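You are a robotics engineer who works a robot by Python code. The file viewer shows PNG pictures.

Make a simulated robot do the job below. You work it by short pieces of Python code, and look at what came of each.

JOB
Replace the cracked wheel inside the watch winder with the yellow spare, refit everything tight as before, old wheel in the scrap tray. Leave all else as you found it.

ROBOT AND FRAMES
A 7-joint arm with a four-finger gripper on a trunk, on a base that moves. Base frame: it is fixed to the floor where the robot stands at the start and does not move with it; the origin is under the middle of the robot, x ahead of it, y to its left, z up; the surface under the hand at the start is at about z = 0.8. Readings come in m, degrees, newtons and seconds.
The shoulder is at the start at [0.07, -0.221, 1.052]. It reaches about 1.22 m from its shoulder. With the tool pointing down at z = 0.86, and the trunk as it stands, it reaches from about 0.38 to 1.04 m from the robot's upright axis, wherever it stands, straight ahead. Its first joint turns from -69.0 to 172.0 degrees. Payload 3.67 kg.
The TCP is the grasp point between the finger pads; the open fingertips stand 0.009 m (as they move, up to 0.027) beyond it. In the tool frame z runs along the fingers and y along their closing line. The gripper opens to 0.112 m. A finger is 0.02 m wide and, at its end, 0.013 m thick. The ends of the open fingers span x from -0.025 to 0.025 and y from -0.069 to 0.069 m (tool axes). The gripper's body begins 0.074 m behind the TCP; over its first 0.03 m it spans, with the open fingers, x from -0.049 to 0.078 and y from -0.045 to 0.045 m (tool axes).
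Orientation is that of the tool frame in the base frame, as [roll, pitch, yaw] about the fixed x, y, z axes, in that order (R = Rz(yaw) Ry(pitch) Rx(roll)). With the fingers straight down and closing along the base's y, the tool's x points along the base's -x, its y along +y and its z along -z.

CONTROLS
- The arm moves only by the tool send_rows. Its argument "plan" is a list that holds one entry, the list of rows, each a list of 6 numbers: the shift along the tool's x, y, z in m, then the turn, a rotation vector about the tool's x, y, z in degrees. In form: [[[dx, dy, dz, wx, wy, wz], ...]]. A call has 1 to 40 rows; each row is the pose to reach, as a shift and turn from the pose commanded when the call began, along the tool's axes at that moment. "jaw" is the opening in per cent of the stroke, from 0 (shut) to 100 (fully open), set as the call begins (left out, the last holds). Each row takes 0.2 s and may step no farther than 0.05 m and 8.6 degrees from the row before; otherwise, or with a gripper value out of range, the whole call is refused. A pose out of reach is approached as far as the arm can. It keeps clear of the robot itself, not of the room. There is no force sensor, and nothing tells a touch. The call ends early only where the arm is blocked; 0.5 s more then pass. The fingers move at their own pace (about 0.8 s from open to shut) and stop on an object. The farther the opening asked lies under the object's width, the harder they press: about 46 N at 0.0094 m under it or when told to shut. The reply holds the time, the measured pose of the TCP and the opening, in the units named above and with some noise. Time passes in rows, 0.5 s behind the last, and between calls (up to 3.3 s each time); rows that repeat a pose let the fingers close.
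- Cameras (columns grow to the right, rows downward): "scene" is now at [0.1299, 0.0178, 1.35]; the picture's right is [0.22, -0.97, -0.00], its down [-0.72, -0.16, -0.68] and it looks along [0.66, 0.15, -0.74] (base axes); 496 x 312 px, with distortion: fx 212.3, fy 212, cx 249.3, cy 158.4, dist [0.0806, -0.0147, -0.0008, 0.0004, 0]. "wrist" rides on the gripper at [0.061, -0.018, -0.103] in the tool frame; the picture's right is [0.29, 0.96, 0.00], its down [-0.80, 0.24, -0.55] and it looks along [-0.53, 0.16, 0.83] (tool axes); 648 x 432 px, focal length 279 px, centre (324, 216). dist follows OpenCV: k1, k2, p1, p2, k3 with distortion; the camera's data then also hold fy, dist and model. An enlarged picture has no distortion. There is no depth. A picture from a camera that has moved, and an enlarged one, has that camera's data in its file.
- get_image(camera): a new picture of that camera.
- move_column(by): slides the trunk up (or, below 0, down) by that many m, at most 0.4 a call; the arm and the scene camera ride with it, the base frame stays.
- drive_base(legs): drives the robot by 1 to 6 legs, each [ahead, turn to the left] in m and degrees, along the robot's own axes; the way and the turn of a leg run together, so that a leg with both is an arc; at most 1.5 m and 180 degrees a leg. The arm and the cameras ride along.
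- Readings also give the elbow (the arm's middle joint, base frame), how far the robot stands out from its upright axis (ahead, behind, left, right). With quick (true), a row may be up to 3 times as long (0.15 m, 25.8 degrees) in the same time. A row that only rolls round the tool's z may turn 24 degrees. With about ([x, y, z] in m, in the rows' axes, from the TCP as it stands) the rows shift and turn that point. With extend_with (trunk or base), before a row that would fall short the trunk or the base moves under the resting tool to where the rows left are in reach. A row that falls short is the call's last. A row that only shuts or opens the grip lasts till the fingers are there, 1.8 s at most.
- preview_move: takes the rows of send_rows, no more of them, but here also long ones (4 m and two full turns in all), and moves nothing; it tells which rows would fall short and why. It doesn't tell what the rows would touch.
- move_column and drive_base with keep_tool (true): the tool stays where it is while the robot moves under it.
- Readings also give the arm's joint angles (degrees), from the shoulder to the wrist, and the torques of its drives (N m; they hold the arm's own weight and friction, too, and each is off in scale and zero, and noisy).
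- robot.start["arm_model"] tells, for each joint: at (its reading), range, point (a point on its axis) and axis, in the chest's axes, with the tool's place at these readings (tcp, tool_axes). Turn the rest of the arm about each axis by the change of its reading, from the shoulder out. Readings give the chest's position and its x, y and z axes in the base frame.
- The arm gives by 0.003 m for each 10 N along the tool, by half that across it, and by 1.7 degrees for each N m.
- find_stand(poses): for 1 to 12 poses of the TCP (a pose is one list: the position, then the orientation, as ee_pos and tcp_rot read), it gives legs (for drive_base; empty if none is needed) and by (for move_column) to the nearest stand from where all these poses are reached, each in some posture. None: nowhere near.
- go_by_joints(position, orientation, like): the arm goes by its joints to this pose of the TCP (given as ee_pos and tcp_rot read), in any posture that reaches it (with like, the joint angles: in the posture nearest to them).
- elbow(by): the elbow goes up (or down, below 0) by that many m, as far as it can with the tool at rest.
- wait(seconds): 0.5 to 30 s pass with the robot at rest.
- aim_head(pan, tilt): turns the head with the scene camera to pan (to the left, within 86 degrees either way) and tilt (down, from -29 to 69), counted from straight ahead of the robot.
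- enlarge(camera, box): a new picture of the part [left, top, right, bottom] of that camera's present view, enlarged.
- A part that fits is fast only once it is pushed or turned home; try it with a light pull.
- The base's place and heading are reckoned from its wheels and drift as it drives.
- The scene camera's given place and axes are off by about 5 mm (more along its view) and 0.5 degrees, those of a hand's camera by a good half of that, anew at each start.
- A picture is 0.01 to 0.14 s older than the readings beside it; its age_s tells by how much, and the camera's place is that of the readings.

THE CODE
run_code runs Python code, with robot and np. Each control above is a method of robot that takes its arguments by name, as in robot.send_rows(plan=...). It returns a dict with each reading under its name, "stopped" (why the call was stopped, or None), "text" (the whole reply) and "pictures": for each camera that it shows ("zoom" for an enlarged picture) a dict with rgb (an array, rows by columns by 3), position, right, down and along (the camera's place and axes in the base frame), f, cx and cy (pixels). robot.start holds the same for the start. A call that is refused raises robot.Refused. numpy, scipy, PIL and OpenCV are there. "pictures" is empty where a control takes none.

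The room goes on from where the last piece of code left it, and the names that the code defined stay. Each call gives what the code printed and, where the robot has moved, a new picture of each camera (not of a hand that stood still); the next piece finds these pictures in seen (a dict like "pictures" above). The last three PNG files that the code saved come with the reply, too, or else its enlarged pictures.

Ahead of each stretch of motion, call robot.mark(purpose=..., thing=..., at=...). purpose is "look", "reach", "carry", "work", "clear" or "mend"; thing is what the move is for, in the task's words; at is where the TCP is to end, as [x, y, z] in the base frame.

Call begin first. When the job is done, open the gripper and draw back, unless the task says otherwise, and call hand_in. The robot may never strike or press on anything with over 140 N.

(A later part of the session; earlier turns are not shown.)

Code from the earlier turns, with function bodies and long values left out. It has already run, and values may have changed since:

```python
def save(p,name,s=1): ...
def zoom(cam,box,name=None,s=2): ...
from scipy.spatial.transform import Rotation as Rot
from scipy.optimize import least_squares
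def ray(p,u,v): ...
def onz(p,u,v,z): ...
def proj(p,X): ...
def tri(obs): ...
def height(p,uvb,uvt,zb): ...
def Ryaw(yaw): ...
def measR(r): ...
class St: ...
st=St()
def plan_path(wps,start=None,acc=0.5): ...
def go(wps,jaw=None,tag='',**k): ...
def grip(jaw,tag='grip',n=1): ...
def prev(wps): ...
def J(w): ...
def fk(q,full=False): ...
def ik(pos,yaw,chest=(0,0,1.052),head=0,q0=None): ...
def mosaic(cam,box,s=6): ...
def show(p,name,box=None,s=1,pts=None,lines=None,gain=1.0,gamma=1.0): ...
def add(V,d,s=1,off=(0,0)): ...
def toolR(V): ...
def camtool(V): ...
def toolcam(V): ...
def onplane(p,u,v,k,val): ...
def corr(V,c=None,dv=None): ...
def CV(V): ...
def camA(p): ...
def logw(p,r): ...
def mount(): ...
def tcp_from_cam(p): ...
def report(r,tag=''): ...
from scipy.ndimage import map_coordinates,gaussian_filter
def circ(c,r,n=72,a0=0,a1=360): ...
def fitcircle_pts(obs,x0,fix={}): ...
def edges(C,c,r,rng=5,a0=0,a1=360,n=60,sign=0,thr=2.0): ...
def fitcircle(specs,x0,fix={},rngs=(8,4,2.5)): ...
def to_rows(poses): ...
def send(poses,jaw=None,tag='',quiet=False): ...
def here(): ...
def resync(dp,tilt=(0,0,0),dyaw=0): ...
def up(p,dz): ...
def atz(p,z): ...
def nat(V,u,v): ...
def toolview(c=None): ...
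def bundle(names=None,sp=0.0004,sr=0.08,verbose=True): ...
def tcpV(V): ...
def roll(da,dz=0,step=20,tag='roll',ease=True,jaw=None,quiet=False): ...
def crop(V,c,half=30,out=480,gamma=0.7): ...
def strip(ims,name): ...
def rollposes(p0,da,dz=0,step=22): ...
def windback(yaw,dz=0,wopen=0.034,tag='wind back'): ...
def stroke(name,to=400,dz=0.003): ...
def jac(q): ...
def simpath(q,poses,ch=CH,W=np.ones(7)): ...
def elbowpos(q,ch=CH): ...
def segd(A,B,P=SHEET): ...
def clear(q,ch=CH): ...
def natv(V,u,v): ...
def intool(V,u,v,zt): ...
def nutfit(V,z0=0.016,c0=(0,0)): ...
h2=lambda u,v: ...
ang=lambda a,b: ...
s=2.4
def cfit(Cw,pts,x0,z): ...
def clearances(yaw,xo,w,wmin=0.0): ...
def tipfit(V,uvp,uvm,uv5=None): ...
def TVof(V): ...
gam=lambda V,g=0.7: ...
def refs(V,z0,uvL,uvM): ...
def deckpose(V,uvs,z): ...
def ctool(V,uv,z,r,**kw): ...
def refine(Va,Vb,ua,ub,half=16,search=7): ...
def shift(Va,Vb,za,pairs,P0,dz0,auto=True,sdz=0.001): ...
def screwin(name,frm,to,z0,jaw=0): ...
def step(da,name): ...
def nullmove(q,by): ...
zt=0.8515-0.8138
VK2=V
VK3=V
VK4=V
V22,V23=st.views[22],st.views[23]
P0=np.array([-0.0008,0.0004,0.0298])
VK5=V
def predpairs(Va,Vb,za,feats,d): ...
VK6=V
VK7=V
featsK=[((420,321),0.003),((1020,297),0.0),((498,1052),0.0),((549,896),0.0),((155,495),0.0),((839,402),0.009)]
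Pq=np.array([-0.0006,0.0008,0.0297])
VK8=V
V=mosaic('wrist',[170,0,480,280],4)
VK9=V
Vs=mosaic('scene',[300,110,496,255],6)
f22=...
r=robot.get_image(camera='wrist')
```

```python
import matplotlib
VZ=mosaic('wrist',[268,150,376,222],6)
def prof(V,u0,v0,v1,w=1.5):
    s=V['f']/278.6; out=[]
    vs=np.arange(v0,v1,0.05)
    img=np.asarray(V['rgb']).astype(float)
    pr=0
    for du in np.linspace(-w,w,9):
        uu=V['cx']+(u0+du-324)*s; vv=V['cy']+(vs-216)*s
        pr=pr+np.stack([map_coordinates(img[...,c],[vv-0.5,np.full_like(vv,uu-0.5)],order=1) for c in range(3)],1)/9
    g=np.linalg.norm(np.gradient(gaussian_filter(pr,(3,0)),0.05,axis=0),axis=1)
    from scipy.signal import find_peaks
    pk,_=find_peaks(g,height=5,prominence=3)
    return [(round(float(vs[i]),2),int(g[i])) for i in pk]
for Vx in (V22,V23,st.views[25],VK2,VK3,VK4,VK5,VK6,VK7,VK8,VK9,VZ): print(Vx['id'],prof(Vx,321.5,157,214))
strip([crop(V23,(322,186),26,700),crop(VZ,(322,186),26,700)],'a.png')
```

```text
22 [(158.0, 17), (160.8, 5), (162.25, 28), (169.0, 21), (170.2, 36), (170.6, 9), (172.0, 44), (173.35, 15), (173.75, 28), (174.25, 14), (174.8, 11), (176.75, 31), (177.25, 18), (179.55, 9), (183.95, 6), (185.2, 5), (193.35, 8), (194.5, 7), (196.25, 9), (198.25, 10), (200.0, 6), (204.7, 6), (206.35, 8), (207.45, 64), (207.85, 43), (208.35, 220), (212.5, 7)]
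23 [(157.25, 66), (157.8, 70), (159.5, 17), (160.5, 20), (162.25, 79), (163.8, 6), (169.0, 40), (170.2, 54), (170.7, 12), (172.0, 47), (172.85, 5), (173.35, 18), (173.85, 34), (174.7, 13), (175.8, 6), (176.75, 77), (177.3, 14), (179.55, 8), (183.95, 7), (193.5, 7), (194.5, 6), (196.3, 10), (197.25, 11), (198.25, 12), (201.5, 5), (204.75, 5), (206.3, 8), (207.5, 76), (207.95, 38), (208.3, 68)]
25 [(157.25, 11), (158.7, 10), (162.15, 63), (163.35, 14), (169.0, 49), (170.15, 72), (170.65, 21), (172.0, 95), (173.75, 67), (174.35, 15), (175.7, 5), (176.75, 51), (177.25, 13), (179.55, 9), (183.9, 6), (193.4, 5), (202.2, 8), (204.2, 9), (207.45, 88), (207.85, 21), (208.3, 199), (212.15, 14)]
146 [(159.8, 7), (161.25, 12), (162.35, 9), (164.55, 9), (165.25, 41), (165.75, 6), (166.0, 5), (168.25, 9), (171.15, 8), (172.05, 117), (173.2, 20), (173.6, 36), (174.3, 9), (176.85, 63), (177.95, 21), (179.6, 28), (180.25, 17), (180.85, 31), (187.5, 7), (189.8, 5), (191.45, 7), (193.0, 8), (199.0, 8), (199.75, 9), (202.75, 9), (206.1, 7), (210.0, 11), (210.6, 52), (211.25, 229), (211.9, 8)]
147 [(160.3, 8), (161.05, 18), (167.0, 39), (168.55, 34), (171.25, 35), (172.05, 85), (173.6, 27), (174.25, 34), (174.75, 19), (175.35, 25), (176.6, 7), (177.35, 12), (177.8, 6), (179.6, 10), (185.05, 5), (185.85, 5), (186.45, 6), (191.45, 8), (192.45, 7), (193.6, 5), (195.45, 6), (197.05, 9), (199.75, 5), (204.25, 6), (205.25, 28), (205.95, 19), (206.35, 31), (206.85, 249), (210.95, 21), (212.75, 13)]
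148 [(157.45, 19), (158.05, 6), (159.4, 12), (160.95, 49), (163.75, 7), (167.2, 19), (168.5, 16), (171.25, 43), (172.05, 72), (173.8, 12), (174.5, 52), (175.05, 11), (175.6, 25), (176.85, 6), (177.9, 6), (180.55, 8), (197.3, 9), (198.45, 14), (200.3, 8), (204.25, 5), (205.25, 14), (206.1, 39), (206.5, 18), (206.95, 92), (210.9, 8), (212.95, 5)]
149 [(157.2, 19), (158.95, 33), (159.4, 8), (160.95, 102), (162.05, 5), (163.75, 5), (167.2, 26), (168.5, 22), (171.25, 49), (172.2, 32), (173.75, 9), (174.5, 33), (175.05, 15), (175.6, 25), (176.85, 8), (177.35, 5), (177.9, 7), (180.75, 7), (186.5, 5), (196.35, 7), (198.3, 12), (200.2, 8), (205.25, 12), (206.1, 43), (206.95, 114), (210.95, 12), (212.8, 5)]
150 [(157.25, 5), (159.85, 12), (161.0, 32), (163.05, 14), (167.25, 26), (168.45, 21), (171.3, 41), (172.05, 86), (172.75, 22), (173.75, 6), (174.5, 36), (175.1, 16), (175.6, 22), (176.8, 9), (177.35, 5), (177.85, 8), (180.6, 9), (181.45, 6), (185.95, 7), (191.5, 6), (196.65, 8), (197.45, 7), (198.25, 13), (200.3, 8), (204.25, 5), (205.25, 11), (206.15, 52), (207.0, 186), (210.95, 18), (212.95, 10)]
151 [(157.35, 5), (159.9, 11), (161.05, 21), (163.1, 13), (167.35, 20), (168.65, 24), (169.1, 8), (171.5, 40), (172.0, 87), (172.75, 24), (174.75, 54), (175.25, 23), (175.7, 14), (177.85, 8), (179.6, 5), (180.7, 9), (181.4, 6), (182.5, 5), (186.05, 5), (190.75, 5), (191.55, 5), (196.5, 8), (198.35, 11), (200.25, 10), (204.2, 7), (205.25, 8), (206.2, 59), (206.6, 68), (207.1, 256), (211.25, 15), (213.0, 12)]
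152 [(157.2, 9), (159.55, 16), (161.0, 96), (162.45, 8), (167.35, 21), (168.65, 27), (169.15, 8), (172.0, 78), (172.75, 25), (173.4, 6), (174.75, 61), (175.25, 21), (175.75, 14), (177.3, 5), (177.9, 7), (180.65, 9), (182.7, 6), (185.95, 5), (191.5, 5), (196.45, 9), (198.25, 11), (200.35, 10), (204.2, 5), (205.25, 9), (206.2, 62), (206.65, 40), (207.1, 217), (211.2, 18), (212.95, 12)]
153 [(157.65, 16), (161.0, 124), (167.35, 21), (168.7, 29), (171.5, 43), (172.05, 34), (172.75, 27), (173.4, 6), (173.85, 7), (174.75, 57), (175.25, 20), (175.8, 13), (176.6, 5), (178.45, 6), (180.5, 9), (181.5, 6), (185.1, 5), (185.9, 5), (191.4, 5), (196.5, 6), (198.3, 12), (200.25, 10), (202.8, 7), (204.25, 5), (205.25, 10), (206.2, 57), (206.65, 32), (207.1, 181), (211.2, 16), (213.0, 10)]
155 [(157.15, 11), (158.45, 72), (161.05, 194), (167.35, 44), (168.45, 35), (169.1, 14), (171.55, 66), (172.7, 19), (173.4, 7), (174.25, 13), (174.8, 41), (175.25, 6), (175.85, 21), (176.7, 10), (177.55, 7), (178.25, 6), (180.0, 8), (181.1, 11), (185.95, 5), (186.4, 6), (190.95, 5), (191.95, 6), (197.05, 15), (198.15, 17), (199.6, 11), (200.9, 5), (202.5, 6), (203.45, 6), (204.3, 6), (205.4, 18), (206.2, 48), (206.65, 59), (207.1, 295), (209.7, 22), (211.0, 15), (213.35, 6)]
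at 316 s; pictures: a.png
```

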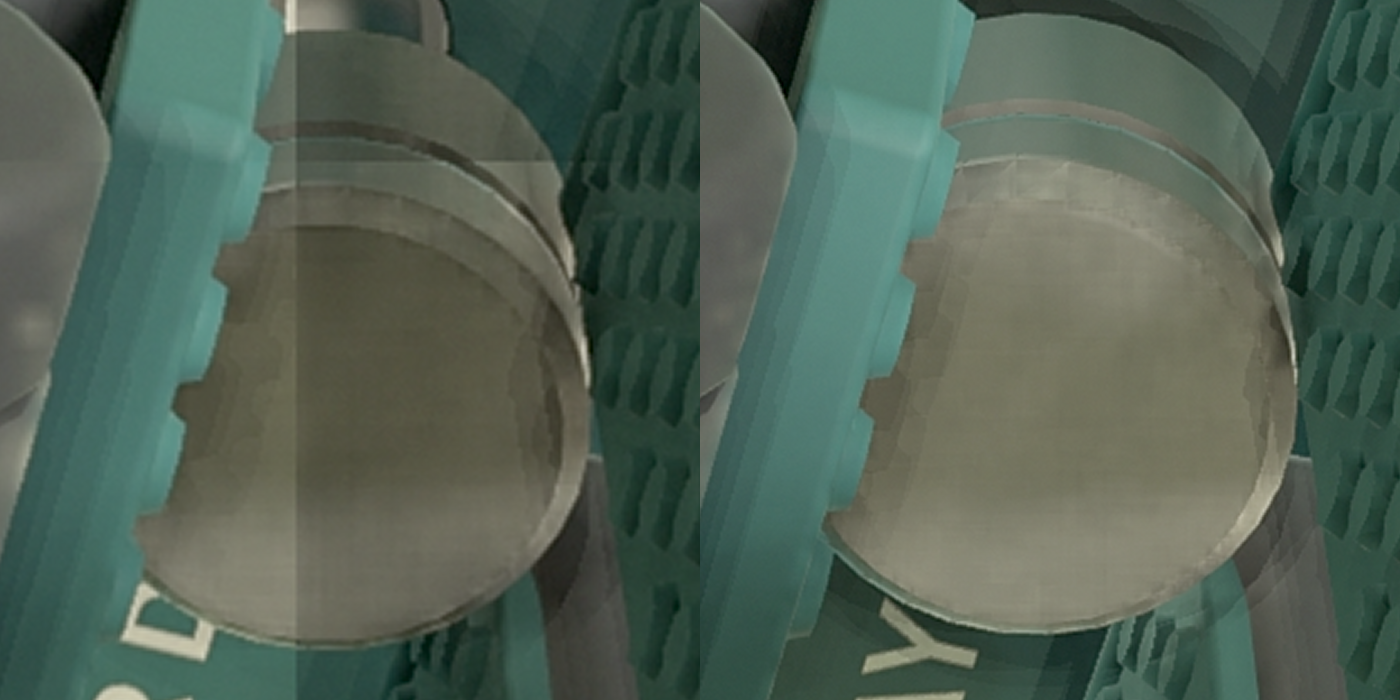

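```python
T0=toolview()
ref=[162.25,169.0,170.2,173.8,176.75,207.45,208.35]; now=[161.05,167.35,168.65,171.55,174.75,206.2,207.1]; tab=[165.25,172.05,173.2,176.85,179.9,210.3,211.25]
side=[0,0,0,0,0,1,1]
def vedge(c,r,R,side):
    a=np.radians(np.linspace(0,360,721)); P=R.apply(np.c_[r*np.cos(a),r*np.sin(a),np.full(721,c[2])])+[c[0],c[1],c[3]]
    uv=proj(T0,P); m=np.where(np.diff(np.sign(uv[:,0]-321.5))!=0)[0]
    vs=[np.interp(321.5,*( (uv[[i,i+1],0],uv[[i,i+1],1]) if uv[i+1,0]>uv[i,0] else (uv[[i+1,i],0],uv[[i+1,i],1]))) for i in m]
    return max(vs) if side else min(vs)
I=Rot.identity(); ax=(-0.0008,0.0004)
print({k:T0[k] for k in ('f','cx','cy')})
# top flat and chamfer circles from both sides, other rings with r of the chamfer's outer edge
s=least_squares(lambda x:[vedge((*ax,x[0],0),x[1],I,0)-ref[4],vedge((*ax,x[0],0),x[1],I,1)-ref[5],vedge((*ax,x[2],0),x[3],I,0)-ref[3],vedge((*ax,x[2],0),x[3],I,1)-ref[6]],[0.015,0.0085,0.016,0.0095],x_scale=1e-3,diff_step=1e-3); zt,rt,zc,rc=s.x; print(s.x*1000)
zs=[least_squares(lambda x:[vedge((*ax,x[0],0),rc,I,0)-v],[0.02],x_scale=1e-3,diff_step=1e-3).x[0] for v in ref[:3]]; print(np.array(zs)*1000)
rings=[(zs[0],rc),(zs[1],rc),(zs[2],rc),(zc,rc),(zt,rt),(zt,rt),(zc,rc)]
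zb=zs[0]
for name,obs,dz in (('now',now,0.0006),('table',tab,-0.0017)):
    f=lambda x:[ (vedge((ax[0]+x[0]-0.01,ax[1],z-zb,zb+x[1]-0.01),r,Rot.from_euler('y',x[2]-10,degrees=True),sd)-v)/0.12 for (z,r),sd,v in zip(rings,side,obs)]+[(x[1]-0.01-dz)/0.0006]
    s=least_squares(f,[0.01,0.01,10],x_scale=[1e-3,1e-3,1],diff_step=1e-3); print(name,'dx,dz of base mm',((s.x[:2]-0.01)*1000).round(2),'tilt y',round(s.x[2]-10,2),np.round(s.fun,1))
```

```text
{'f': 278.6, 'cx': 0, 'cy': 0}
Traceback (most recent call last):
  File "code117", line 12, in <module>
    s=least_squares(lambda x:[vedge((*ax,x[0],0),x[1],I,0)-ref[4],vedge((*ax,x[0],0),x[1],I,1)-ref[5],vedge((*ax,x[2],0),x[3],I,0)-ref[3],vedge((*ax,x[2],0),x[3],I,1)-ref[6]],[0.015,0.0085,0.016,0.0095],x_scale=1e-3,diff_step=1e-3); zt,rt,zc,rc=s.x; print(s.x*1000)
  File "code117", line 12, in <lambda>
    s=least_squares(lambda x:[vedge((*ax,x[0],0),x[1],I,0)-ref[4],vedge((*ax,x[0],0),x[1],I,1)-ref[5],vedge((*ax,x[2],0),x[3],I,0)-ref[3],vedge((*ax,x[2],0),x[3],I,1)-ref[6]],[0.015,0.0085,0.016,0.0095],x_scale=1e-3,diff_step=1e-3); zt,rt,zc,rc=s.x; print(s.x*1000)
                              ~~~~~^^^^^^^^^^^^^^^^^^^^^^^
  File "code117", line 8, in vedge
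    return max(vs) if side else min(vs)
                                ~~~^^^^
ValueError: min() iterable argument is empty
at 316 s; pictures: none, as the robot has not moved
```

```python
T0=dict(toolview(),cx=324,cy=216)
s=least_squares(lambda x:[vedge((*ax,x[0],0),x[1],I,0)-ref[4],vedge((*ax,x[0],0),x[1],I,1)-ref[5],vedge((*ax,x[2],0),x[3],I,0)-ref[3],vedge((*ax,x[2],0),x[3],I,1)-ref[6]],[0.015,0.0085,0.016,0.0095],x_scale=1e-3,diff_step=1e-3); zt,rt,zc,rc=s.x; print(s.x*1000)
zs=[least_squares(lambda x:[vedge((*ax,x[0],0),rc,I,0)-v],[0.02],x_scale=1e-3,diff_step=1e-3).x[0] for v in ref[:3]]; print(np.array(zs)*1000)
rings=[(zs[0],rc),(zs[1],rc),(zs[2],rc),(zc,rc),(zt,rt),(zt,rt),(zc,rc)]
zb=zs[0]
for name,obs,dz in (('now',now,0.0006),('now',now,0.0),('table',tab,-0.0017)):
    f=lambda x:[ (vedge((ax[0]+x[0]-0.01,ax[1],z-zb,zb+x[1]-0.01),r,Rot.from_euler('y',x[2]-10,degrees=True),sd)-v)/0.12 for (z,r),sd,v in zip(rings,side,obs)]+[(x[1]-0.01-dz)/0.0006]
    s=least_squares(f,[0.01,0.01,10],x_scale=[1e-3,1e-3,1],diff_step=1e-3); print(name,'dx,dz of base mm',((s.x[:2]-0.01)*1000).round(2),'tilt y',round(s.x[2]-10,2),np.round(s.fun,1))
```

```text
[13.9734  8.3285 14.85    9.4012]
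[28.3814 20.1988 18.8271]
now dx,dz of base mm [0.47 0.06] tilt y -1.79 [ 0.8 -0.  -1.6  1.8 -0.4 -0.7  0.1 -0.9]
now dx,dz of base mm [ 0.55 -0.08] tilt y -1.77 [ 0.6 -0.1 -1.7  1.8 -0.5 -0.4  0.4 -0.1]
table dx,dz of base mm [-1.25 -0.91] tilt y -0.3 [-0.5 -0.2  0.3  0.2 -0.5  0.6  0.1  1.3]
at 316 s; pictures: none, as the robot has not moved
```

```python
robot.mark(purpose='mend',thing='knob: lift clear and press home again',at=[0.6690,0.1758,0.868])
ps=plan_path([(0.6692,0.1750,0.8975,267,0.04,0.0),(0.6692,0.1758,0.8905,267,0.03)])
print(ps.round(4))
# lean only once the knob is above the shaft
k=int(np.argmax(ps[:,2]>0.891))+1
send(ps[:k],None,'knob clear',quiet=True)
st.want=np.array([-2.0,-0.1,0.0])
send(ps[k:],None,'knob upright over shaft')
V=mosaic('wrist',[170,0,480,280],4); VK10=V; print(V['id'])
show(V,'a.png',gamma=0.8)
```

```text
[[  0.6693   0.1747   0.8885 267.    ]
 [  0.6692   0.1749   0.8948 267.    ]
 [  0.6692   0.1753   0.8948 267.    ]
 [  0.6692   0.1758   0.8905 267.    ]]
knob upright over shaft t=317.9 cmd=[0.6692 0.1758 0.8905] yaw=267.0 err=[1.  1.  0.7] [-2.2 -0.1 -0.1] camerr=[ 0.7 -0.1 -0.3] [-2.21 -0.06 -0.13] w=0.0159 stop=None
   q=[133.0, 27.2, 47.2, 120.4, -62.7, -59.7, 5.0] tau=[47.99, -9.01, 14.77, -12.15, -0.04, 0.05, -0.04]
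156
at 318 s; pictures: scene, wrist, a.png
```

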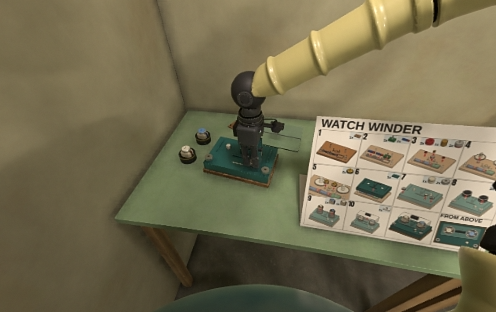

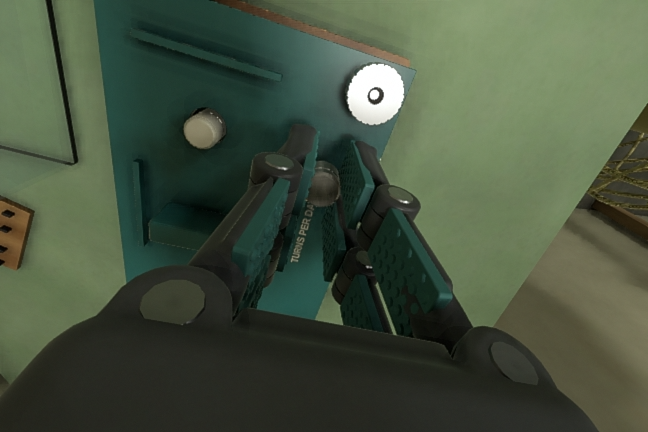

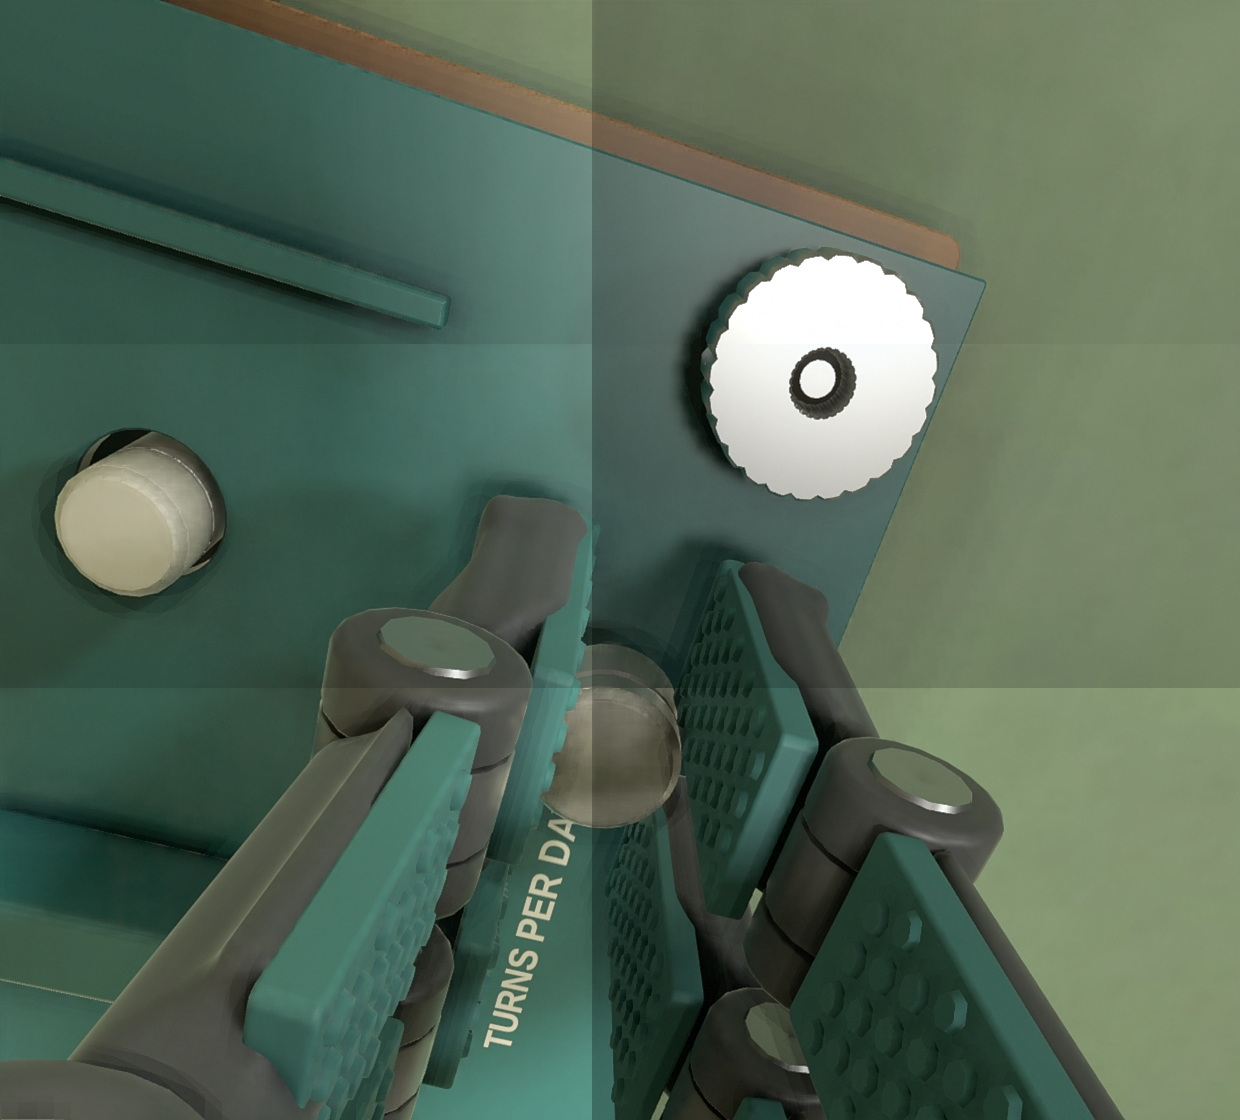

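```python
def shift2(Va,Vb,za,feats,P0,d,rot0=(0,0,0),sdz=0.002,srot=0.2,Rdeck=None,verbose=False,search=9):
    """feats: ((u,v),h[,half]) in Va; deck plane in Va's tool frame: z=za at P0, normal Rdeck*z"""
    P0=np.array(P0,float); nrm=np.array([0,0,1.]) if Rdeck is None else Rot.from_rotvec(Rdeck,degrees=True).apply([0,0,1.])
    X=[]
    for f in feats:
        a=intool(Va,*f[0],0.0); b=intool(Va,*f[0],0.1); q=np.r_[P0[:2],za]-nrm*f[1]
        X.append(a+(b-a)*((q-a)@nrm)/((b-a)@nrm))
    X=np.array(X); T=TVof(Vb); r0=np.radians(rot0)
    tf=lambda x,P:Rot.from_rotvec(x[3:6]).apply(P-P0)+P0+x[:3]
    x=np.r_[d,r0]
    for it in range(2):
        U0=proj(T,tf(x,X)); U=[];ok=[]
        for f,u0 in zip(feats,U0):
            u,sc=refine(Va,Vb,f[0],np.round(u0),half=f[2] if len(f)>2 else 16,search=search if it==0 else 4); U.append(u); ok.append(sc>0.75)
        U=np.array(U); ok=np.array(ok)
        s=least_squares(lambda x:np.r_[(proj(T,tf(x,X))-U)[ok].ravel()/0.7,(x[2]-d[2])/sdz,(x[3:5]-r0[:2])/np.radians(srot),(x[5]-r0[2])/np.radians(1)],x,x_scale=1e-3,loss='soft_l1',f_scale=2); x=s.x
    print('  P mm',((P0+x[:3])*1000).round(2),'rot',np.degrees(x[3:]).round(2),'n',ok.sum(),'rms',round(float(np.sqrt(np.mean((s.fun[:-4]*0.7)**2))),2))
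    return P0+x[:3],np.degrees(x[3:])
fK5=[((428,298),0.003),((988,276),0.0),((501,1002),0.0),((525,920),0.0),((550,850),0.0),((179,463),0.0),((818,373),0.009),((110,430),0.0)]
Pk10,rk10=shift2(VK5,VK10,0.042,fK5,(0.00016,0.00025,0.04035),(-0.001,0.0005,0.002),rot0=(0,-2.1,0),search=14)
print(prof(VK10,321.5,157,214))
```

```text
P mm [-1.03  1.09 41.9 ] rot [-0.31 -2.23  0.06] n 8 rms 0.53
[(157.2, 18), (160.3, 23), (161.0, 106), (161.65, 9), (163.05, 7), (167.4, 28), (168.6, 41), (169.1, 12), (172.0, 78), (173.9, 8), (174.75, 66), (175.25, 23), (175.8, 19), (177.3, 8), (177.85, 6), (180.65, 8), (182.65, 6), (184.05, 5), (186.55, 7), (189.1, 7), (191.4, 8), (192.5, 6), (196.55, 5), (198.25, 12), (200.25, 11), (201.7, 5), (205.3, 12), (206.2, 39), (206.65, 33), (207.05, 132), (211.15, 8), (213.0, 8)]
at 318 s; pictures: none, as the robot has not moved
```

```python
robot.mark(purpose='work',thing='press knob home',at=[0.6687,0.1760,0.868])
go([(0.6687,0.1760,0.8875,267,0.02,0.0),(0.6687,0.1760,0.8675,267,0.025)],tag='knob press3')
VK11=mosaic('wrist',[170,0,480,280],4)
fK10=[((438,305),0.003),((981,286),0.0),((503,1010),0.0),((527,926),0.0),((552,857),0.0),((190,470),0.0),((818,378),0.009),((120,437),0.0)]
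Pk11,rk11=shift2(VK10,VK11,Pk10[2]+0.0017,fK10,Pk10,(0.0007,-0.0005,-0.012),Rdeck=(-0.3,-2.2,0),search=16)
print(prof(VK11,321.5,157,214))
strip([crop(V22,(322,190),34),crop(VK7,(322,190),34),crop(VK11,(322,190),34)],'a.png')
```

```text
knob press3 t=319.1 cmd=[0.6687 0.176  0.8675] yaw=267.0 err=[ 1.7  1.3 10. ] [-2.  -0.5 -0.2] camerr=[-2.   0.2  9.2] [-1.99 -0.17 -0.06] w=0.0159 stop=None
   q=[131.9, 26.8, 46.7, 120.7, -64.4, -58.4, 6.1] tau=[31.27, -12.91, 8.12, -7.05, -0.11, 1.18, 0.07]
  P mm [-0.11  0.37 28.86] rot [-0.21 -0.03  0.01] n 8 rms 0.71
[(158.3, 5), (160.0, 13), (161.1, 27), (162.9, 13), (167.4, 30), (168.6, 37), (169.1, 13), (172.0, 82), (172.75, 27), (173.85, 5), (174.75, 38), (175.25, 24), (175.8, 20), (176.55, 5), (177.35, 6), (177.85, 7), (180.6, 8), (184.55, 5), (186.45, 7), (188.8, 6), (191.4, 7), (195.5, 5), (199.4, 9), (200.25, 11), (201.8, 6), (204.2, 5), (205.25, 9), (206.2, 51), (206.65, 30), (207.1, 201), (211.25, 12), (212.95, 9)]
at 319 s; pictures: scene, wrist, a.png
```

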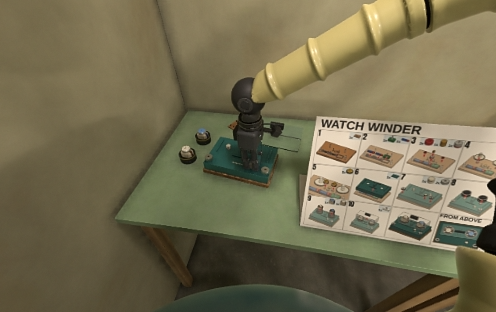

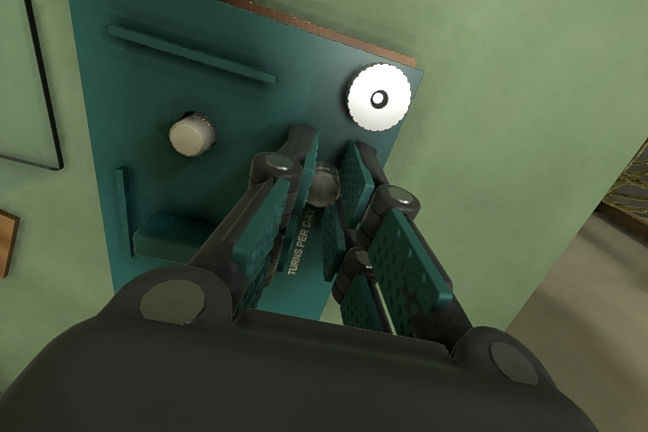

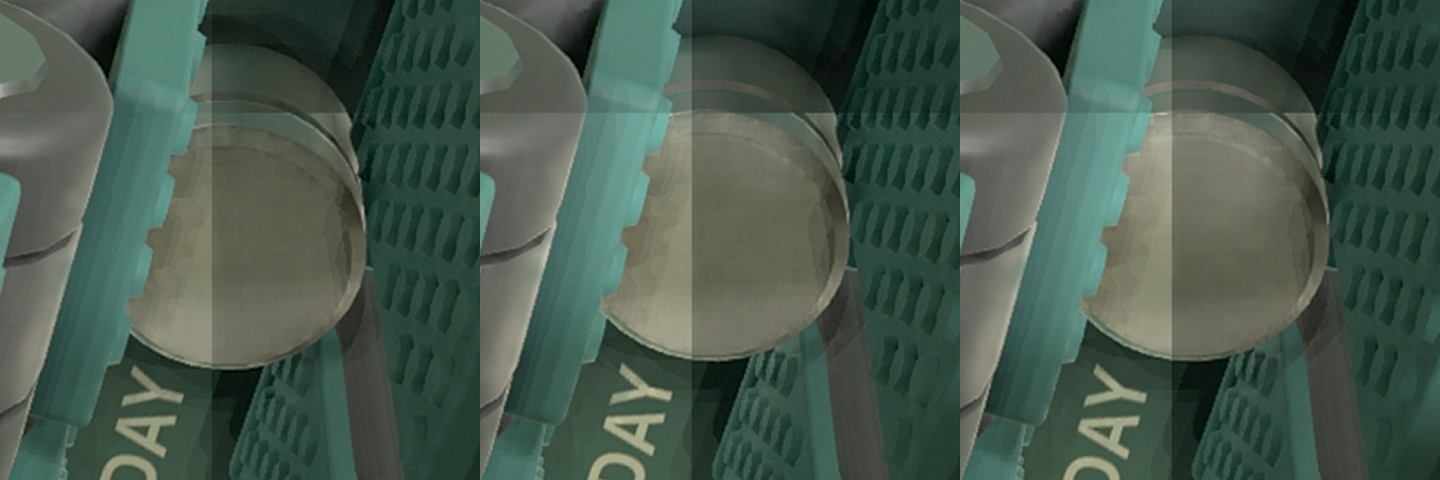

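```python
go([(0.6687,0.1760,0.8772,267,0.02)],tag='knob ease')
VK12=mosaic('wrist',[170,0,480,280],4)
Pk12,rk12=shift2(VK10,VK12,Pk10[2]+0.0017,fK10,Pk10,(0.0007,-0.0005,-0.012),Rdeck=(-0.3,-2.2,0),search=16)
print(prof(VK12,321.5,157,214)[:6])
```

```text
knob ease t=319.9 cmd=[0.6687 0.176  0.8772] yaw=267.0 err=[2.  1.5 0.7] [-1.9 -0.1  0. ] camerr=[ 0.8 -1.1  0.8] [-1.98 -0.11 -0.12] w=0.0159 stop=None
   q=[132.1, 26.9, 46.7, 120.7, -64.0, -58.5, 5.9] tau=[47.07, -8.31, 13.41, -11.11, 0.0, 0.22, -0.07]
  P mm [ 0.17  0.57 28.99] rot [ 0.06 -0.02  0.01] n 8 rms 0.4
[(157.25, 6), (160.05, 15), (161.1, 35), (162.9, 13), (167.4, 31), (168.6, 41)]
at 320 s; pictures: scene, wrist, 1199_zoom.png, 1200_zoom.png, 1201_zoom.png
```

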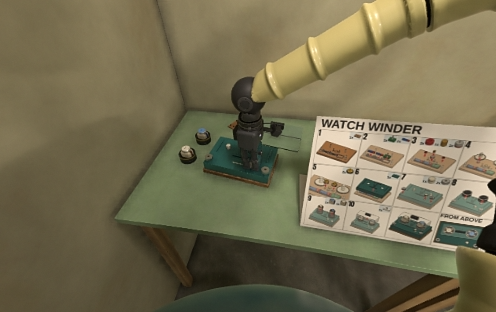

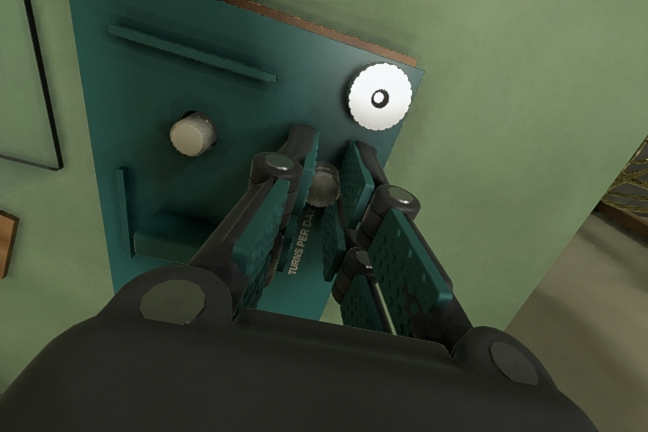

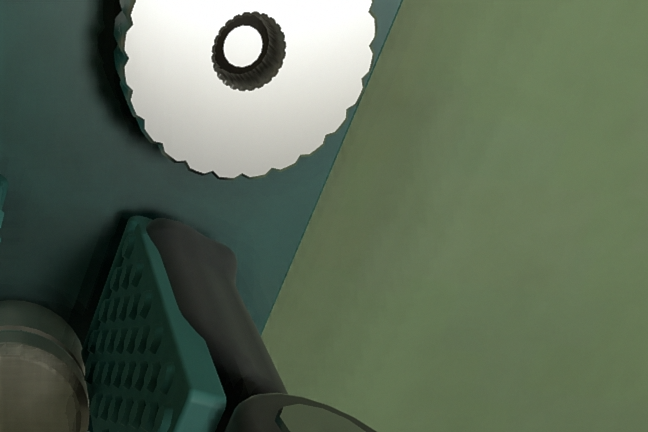

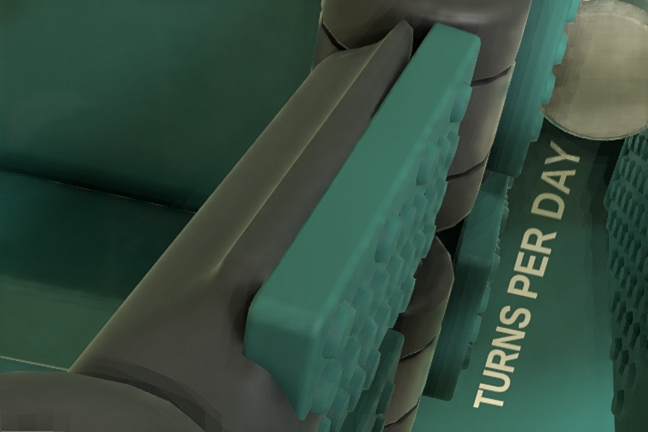

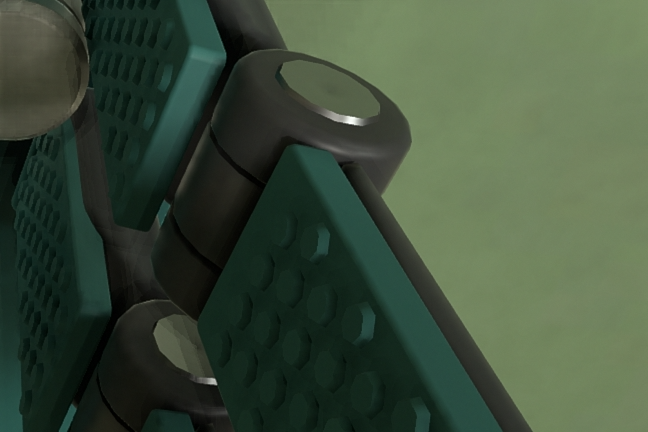

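```python
robot.mark(purpose='work',thing='light pull on the knob',at=[0.6687,0.1760,0.8784])
send([[0.6687,0.1760,0.8778,267],[0.6687,0.1760,0.8784,267]],tag='knob light pull3')
VK13=mosaic('wrist',[170,0,480,280],4)
Pk13,rk13=shift2(VK10,VK13,Pk10[2]+0.0017,fK10,Pk10,(0.0007,-0.0005,-0.012),Rdeck=(-0.3,-2.2,0),search=16)
print(prof(VK13,321.5,157,214)[:6])
strip([crop(VK12,(322,190),34),crop(VK13,(322,190),34)],'a.png')
```

```text
knob light pull3 t=320.4 cmd=[0.6687 0.176  0.8784] yaw=267.0 err=[ 0.1  1.6 -1.3] [-2.1 -0.1 -0.1] camerr=[ 1.  -1.1 -0.1] [-2.   -0.08 -0.11] w=0.0159 stop=None
   q=[132.1, 26.9, 46.7, 120.7, -63.9, -58.5, 5.8] tau=[46.9, -8.62, 13.45, -11.07, -0.07, 0.01, 0.09]
  P mm [ 0.26  0.81 29.29] rot [ 0.05 -0.02  0.03] n 8 rms 0.36
[(157.2, 5), (160.0, 21), (161.1, 50), (162.4, 17), (167.45, 28), (168.6, 37)]
at 320 s; pictures: scene, wrist, a.png
```

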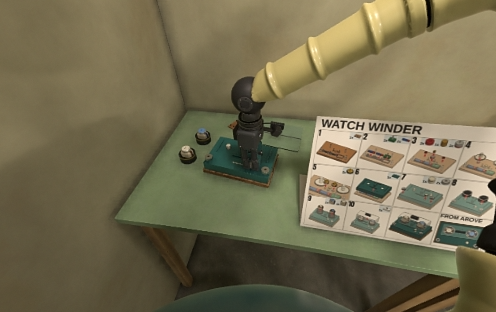

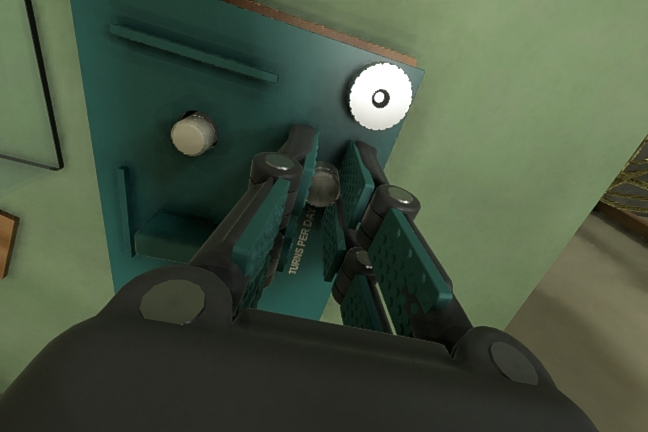

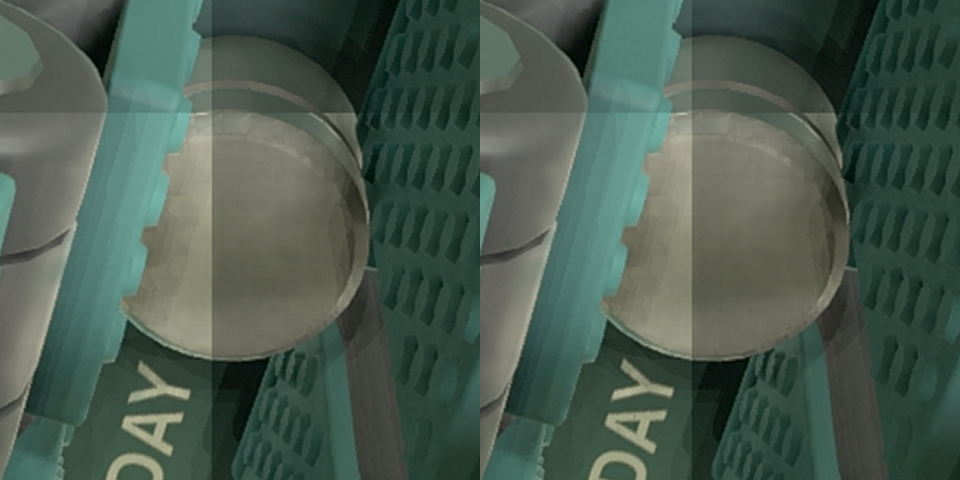

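```python
send([[0.6687,0.1760,0.8790,267],[0.6687,0.1760,0.8796,267]],tag='knob light pull4')
VK14=mosaic('wrist',[170,0,480,280],4)
Pk14,rk14=shift2(VK10,VK14,Pk10[2]+0.0017,fK10,Pk10,(0.0007,-0.0005,-0.012),Rdeck=(-0.3,-2.2,0),search=16)
print(prof(VK14,321.5,157,214)[:6])
strip([crop(VK12,(322,190),34),crop(VK14,(322,190),34)],'a.png')
```

```text
knob light pull4 t=321.2 cmd=[0.6687 0.176  0.8796] yaw=267.0 err=[1.2 0.3 0. ] [-1.8 -0.2 -0.1] camerr=[ 0.4 -1.  -0.7] [-1.78 -0.01 -0.11] w=0.0159 stop=None
   q=[132.2, 27.1, 46.7, 120.8, -63.8, -58.4, 5.7] tau=[47.59, -7.62, 13.55, -11.02, 0.0, -0.92, -0.01]
  P mm [-0.21  0.75 30.79] rot [0.14 0.11 0.02] n 8 rms 0.34
[(157.25, 10), (159.55, 22), (161.05, 103), (167.45, 27), (168.6, 40), (169.1, 13)]
at 321 s; pictures: scene, wrist, a.png
```

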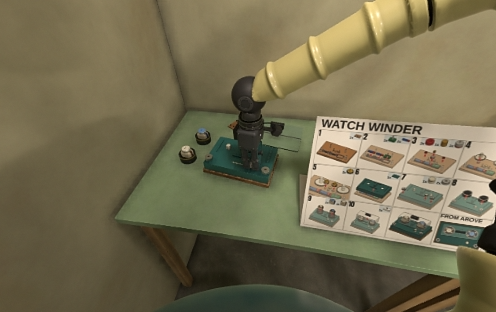

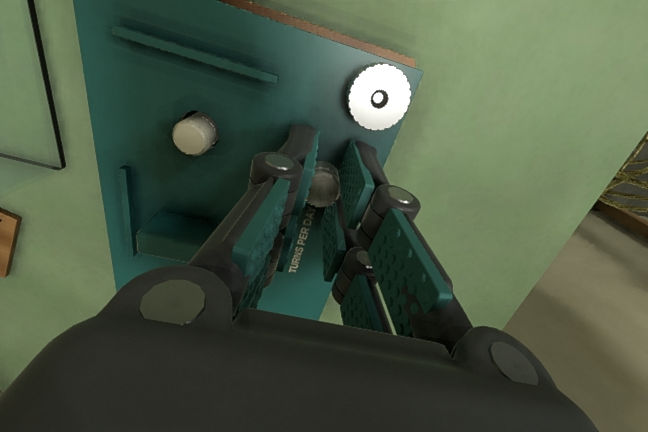

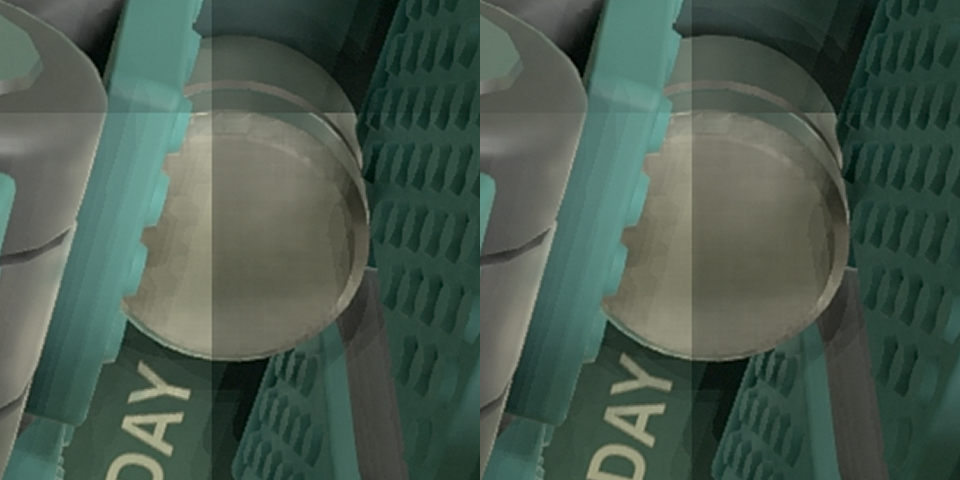

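```python
robot.mark(purpose='mend',thing='knob: lift clear and press home again',at=[0.6687,0.1760,0.865])
go([(0.6687,0.1760,0.914,267,0.08,0.0)],tag='knob clear2',quiet=True)
go([(0.6686,0.1759,0.8905,267,0.06,0.0),(0.6686,0.1759,0.8645,267,0.025)],tag='knob press4')
VK15=mosaic('wrist',[170,0,480,280],4)
Pk15,rk15=shift2(VK10,VK15,Pk10[2]+0.0017,fK10,Pk10,(0.0007,-0.0005,-0.012),Rdeck=(-0.3,-2.2,0),search=16)
print(prof(VK15,321.5,157,214)[:10])
strip([crop(VK12,(322,190),34),crop(VK15,(322,190),34)],'a.png')
```

```text
knob press4 t=324.2 cmd=[0.6686 0.1759 0.8645] yaw=267.0 err=[ 1.9  0.5 12.6] [-1.8 -0.4 -0.2] camerr=[ 0.8 -0.2 12.3] [-1.84 -0.51 -0.11] w=0.0159 stop=None
   q=[131.7, 27.2, 46.9, 120.8, -64.7, -58.4, 6.2] tau=[27.27, -12.93, 4.83, -6.3, -0.33, 0.43, -0.04]
  P mm [-0.07  0.88 28.63] rot [-0.03  0.14  0.06] n 8 rms 0.5
[(158.2, 6), (159.95, 11), (161.2, 22), (163.15, 15), (167.45, 34), (168.6, 34), (169.1, 9), (171.95, 46), (172.75, 25), (173.4, 5)]
at 324 s; pictures: scene, wrist, a.png
```

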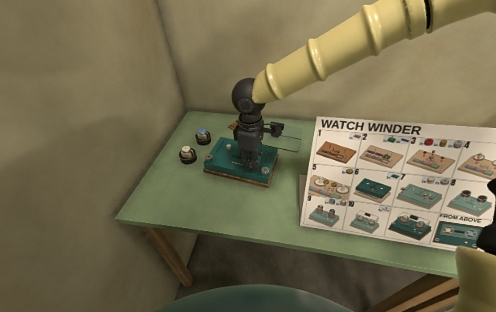

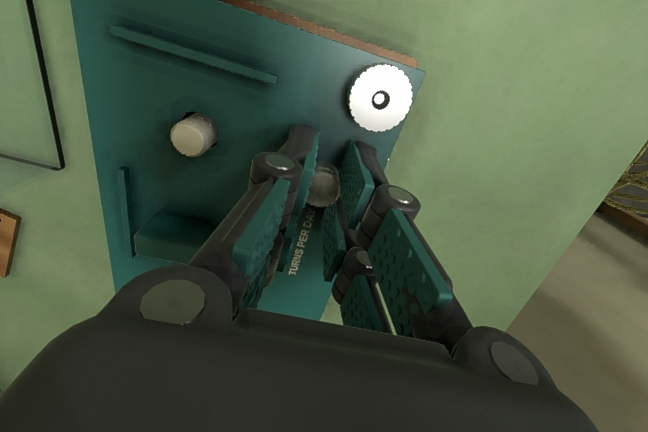

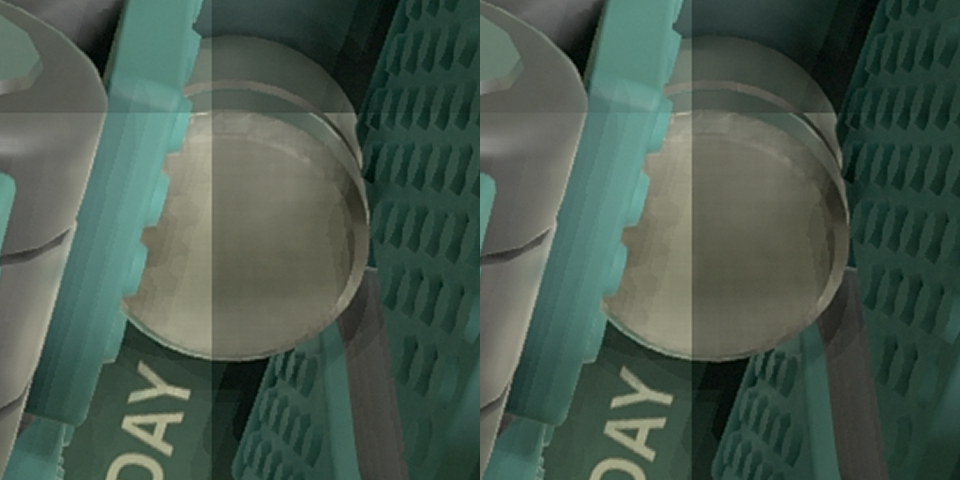

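```python
robot.mark(purpose='work',thing='light pull on the knob',at=[0.6686,0.1759,0.8789])
send([[0.6686,0.1759,z,267] for z in (0.868,0.873,0.876,0.8775,0.8784)],tag='knob light pull5')
VK16=mosaic('wrist',[170,0,480,280],4)
Pk16,rk16=shift2(VK10,VK16,Pk10[2]+0.0017,fK10,Pk10,(0.0007,-0.0005,-0.012),Rdeck=(-0.3,-2.2,0),search=16)
print(prof(VK16,321.5,157,214)[:6])
strip([crop(VK15,(322,190),34),crop(VK16,(322,190),34)],'a.png')
```

```text
knob light pull5 t=325.6 cmd=[0.6686 0.1759 0.8784] yaw=267.0 err=[0.9 0.2 2.1] [-1.8 -0.2 -0.2] camerr=[-0.3 -0.4  0.8] [-1.86 -0.24 -0.08] w=0.0159 stop=None
   q=[132.1, 27.2, 46.8, 121.0, -64.3, -58.4, 6.0] tau=[46.32, -9.36, 13.37, -10.29, 0.1, -0.55, 0.01]
  P mm [-0.37  0.44 30.3 ] rot [0.07 0.26 0.05] n 8 rms 0.39
[(157.3, 13), (159.9, 23), (161.15, 81), (162.1, 9), (167.45, 34), (168.6, 37)]
at 326 s; pictures: scene, wrist, a.png
```

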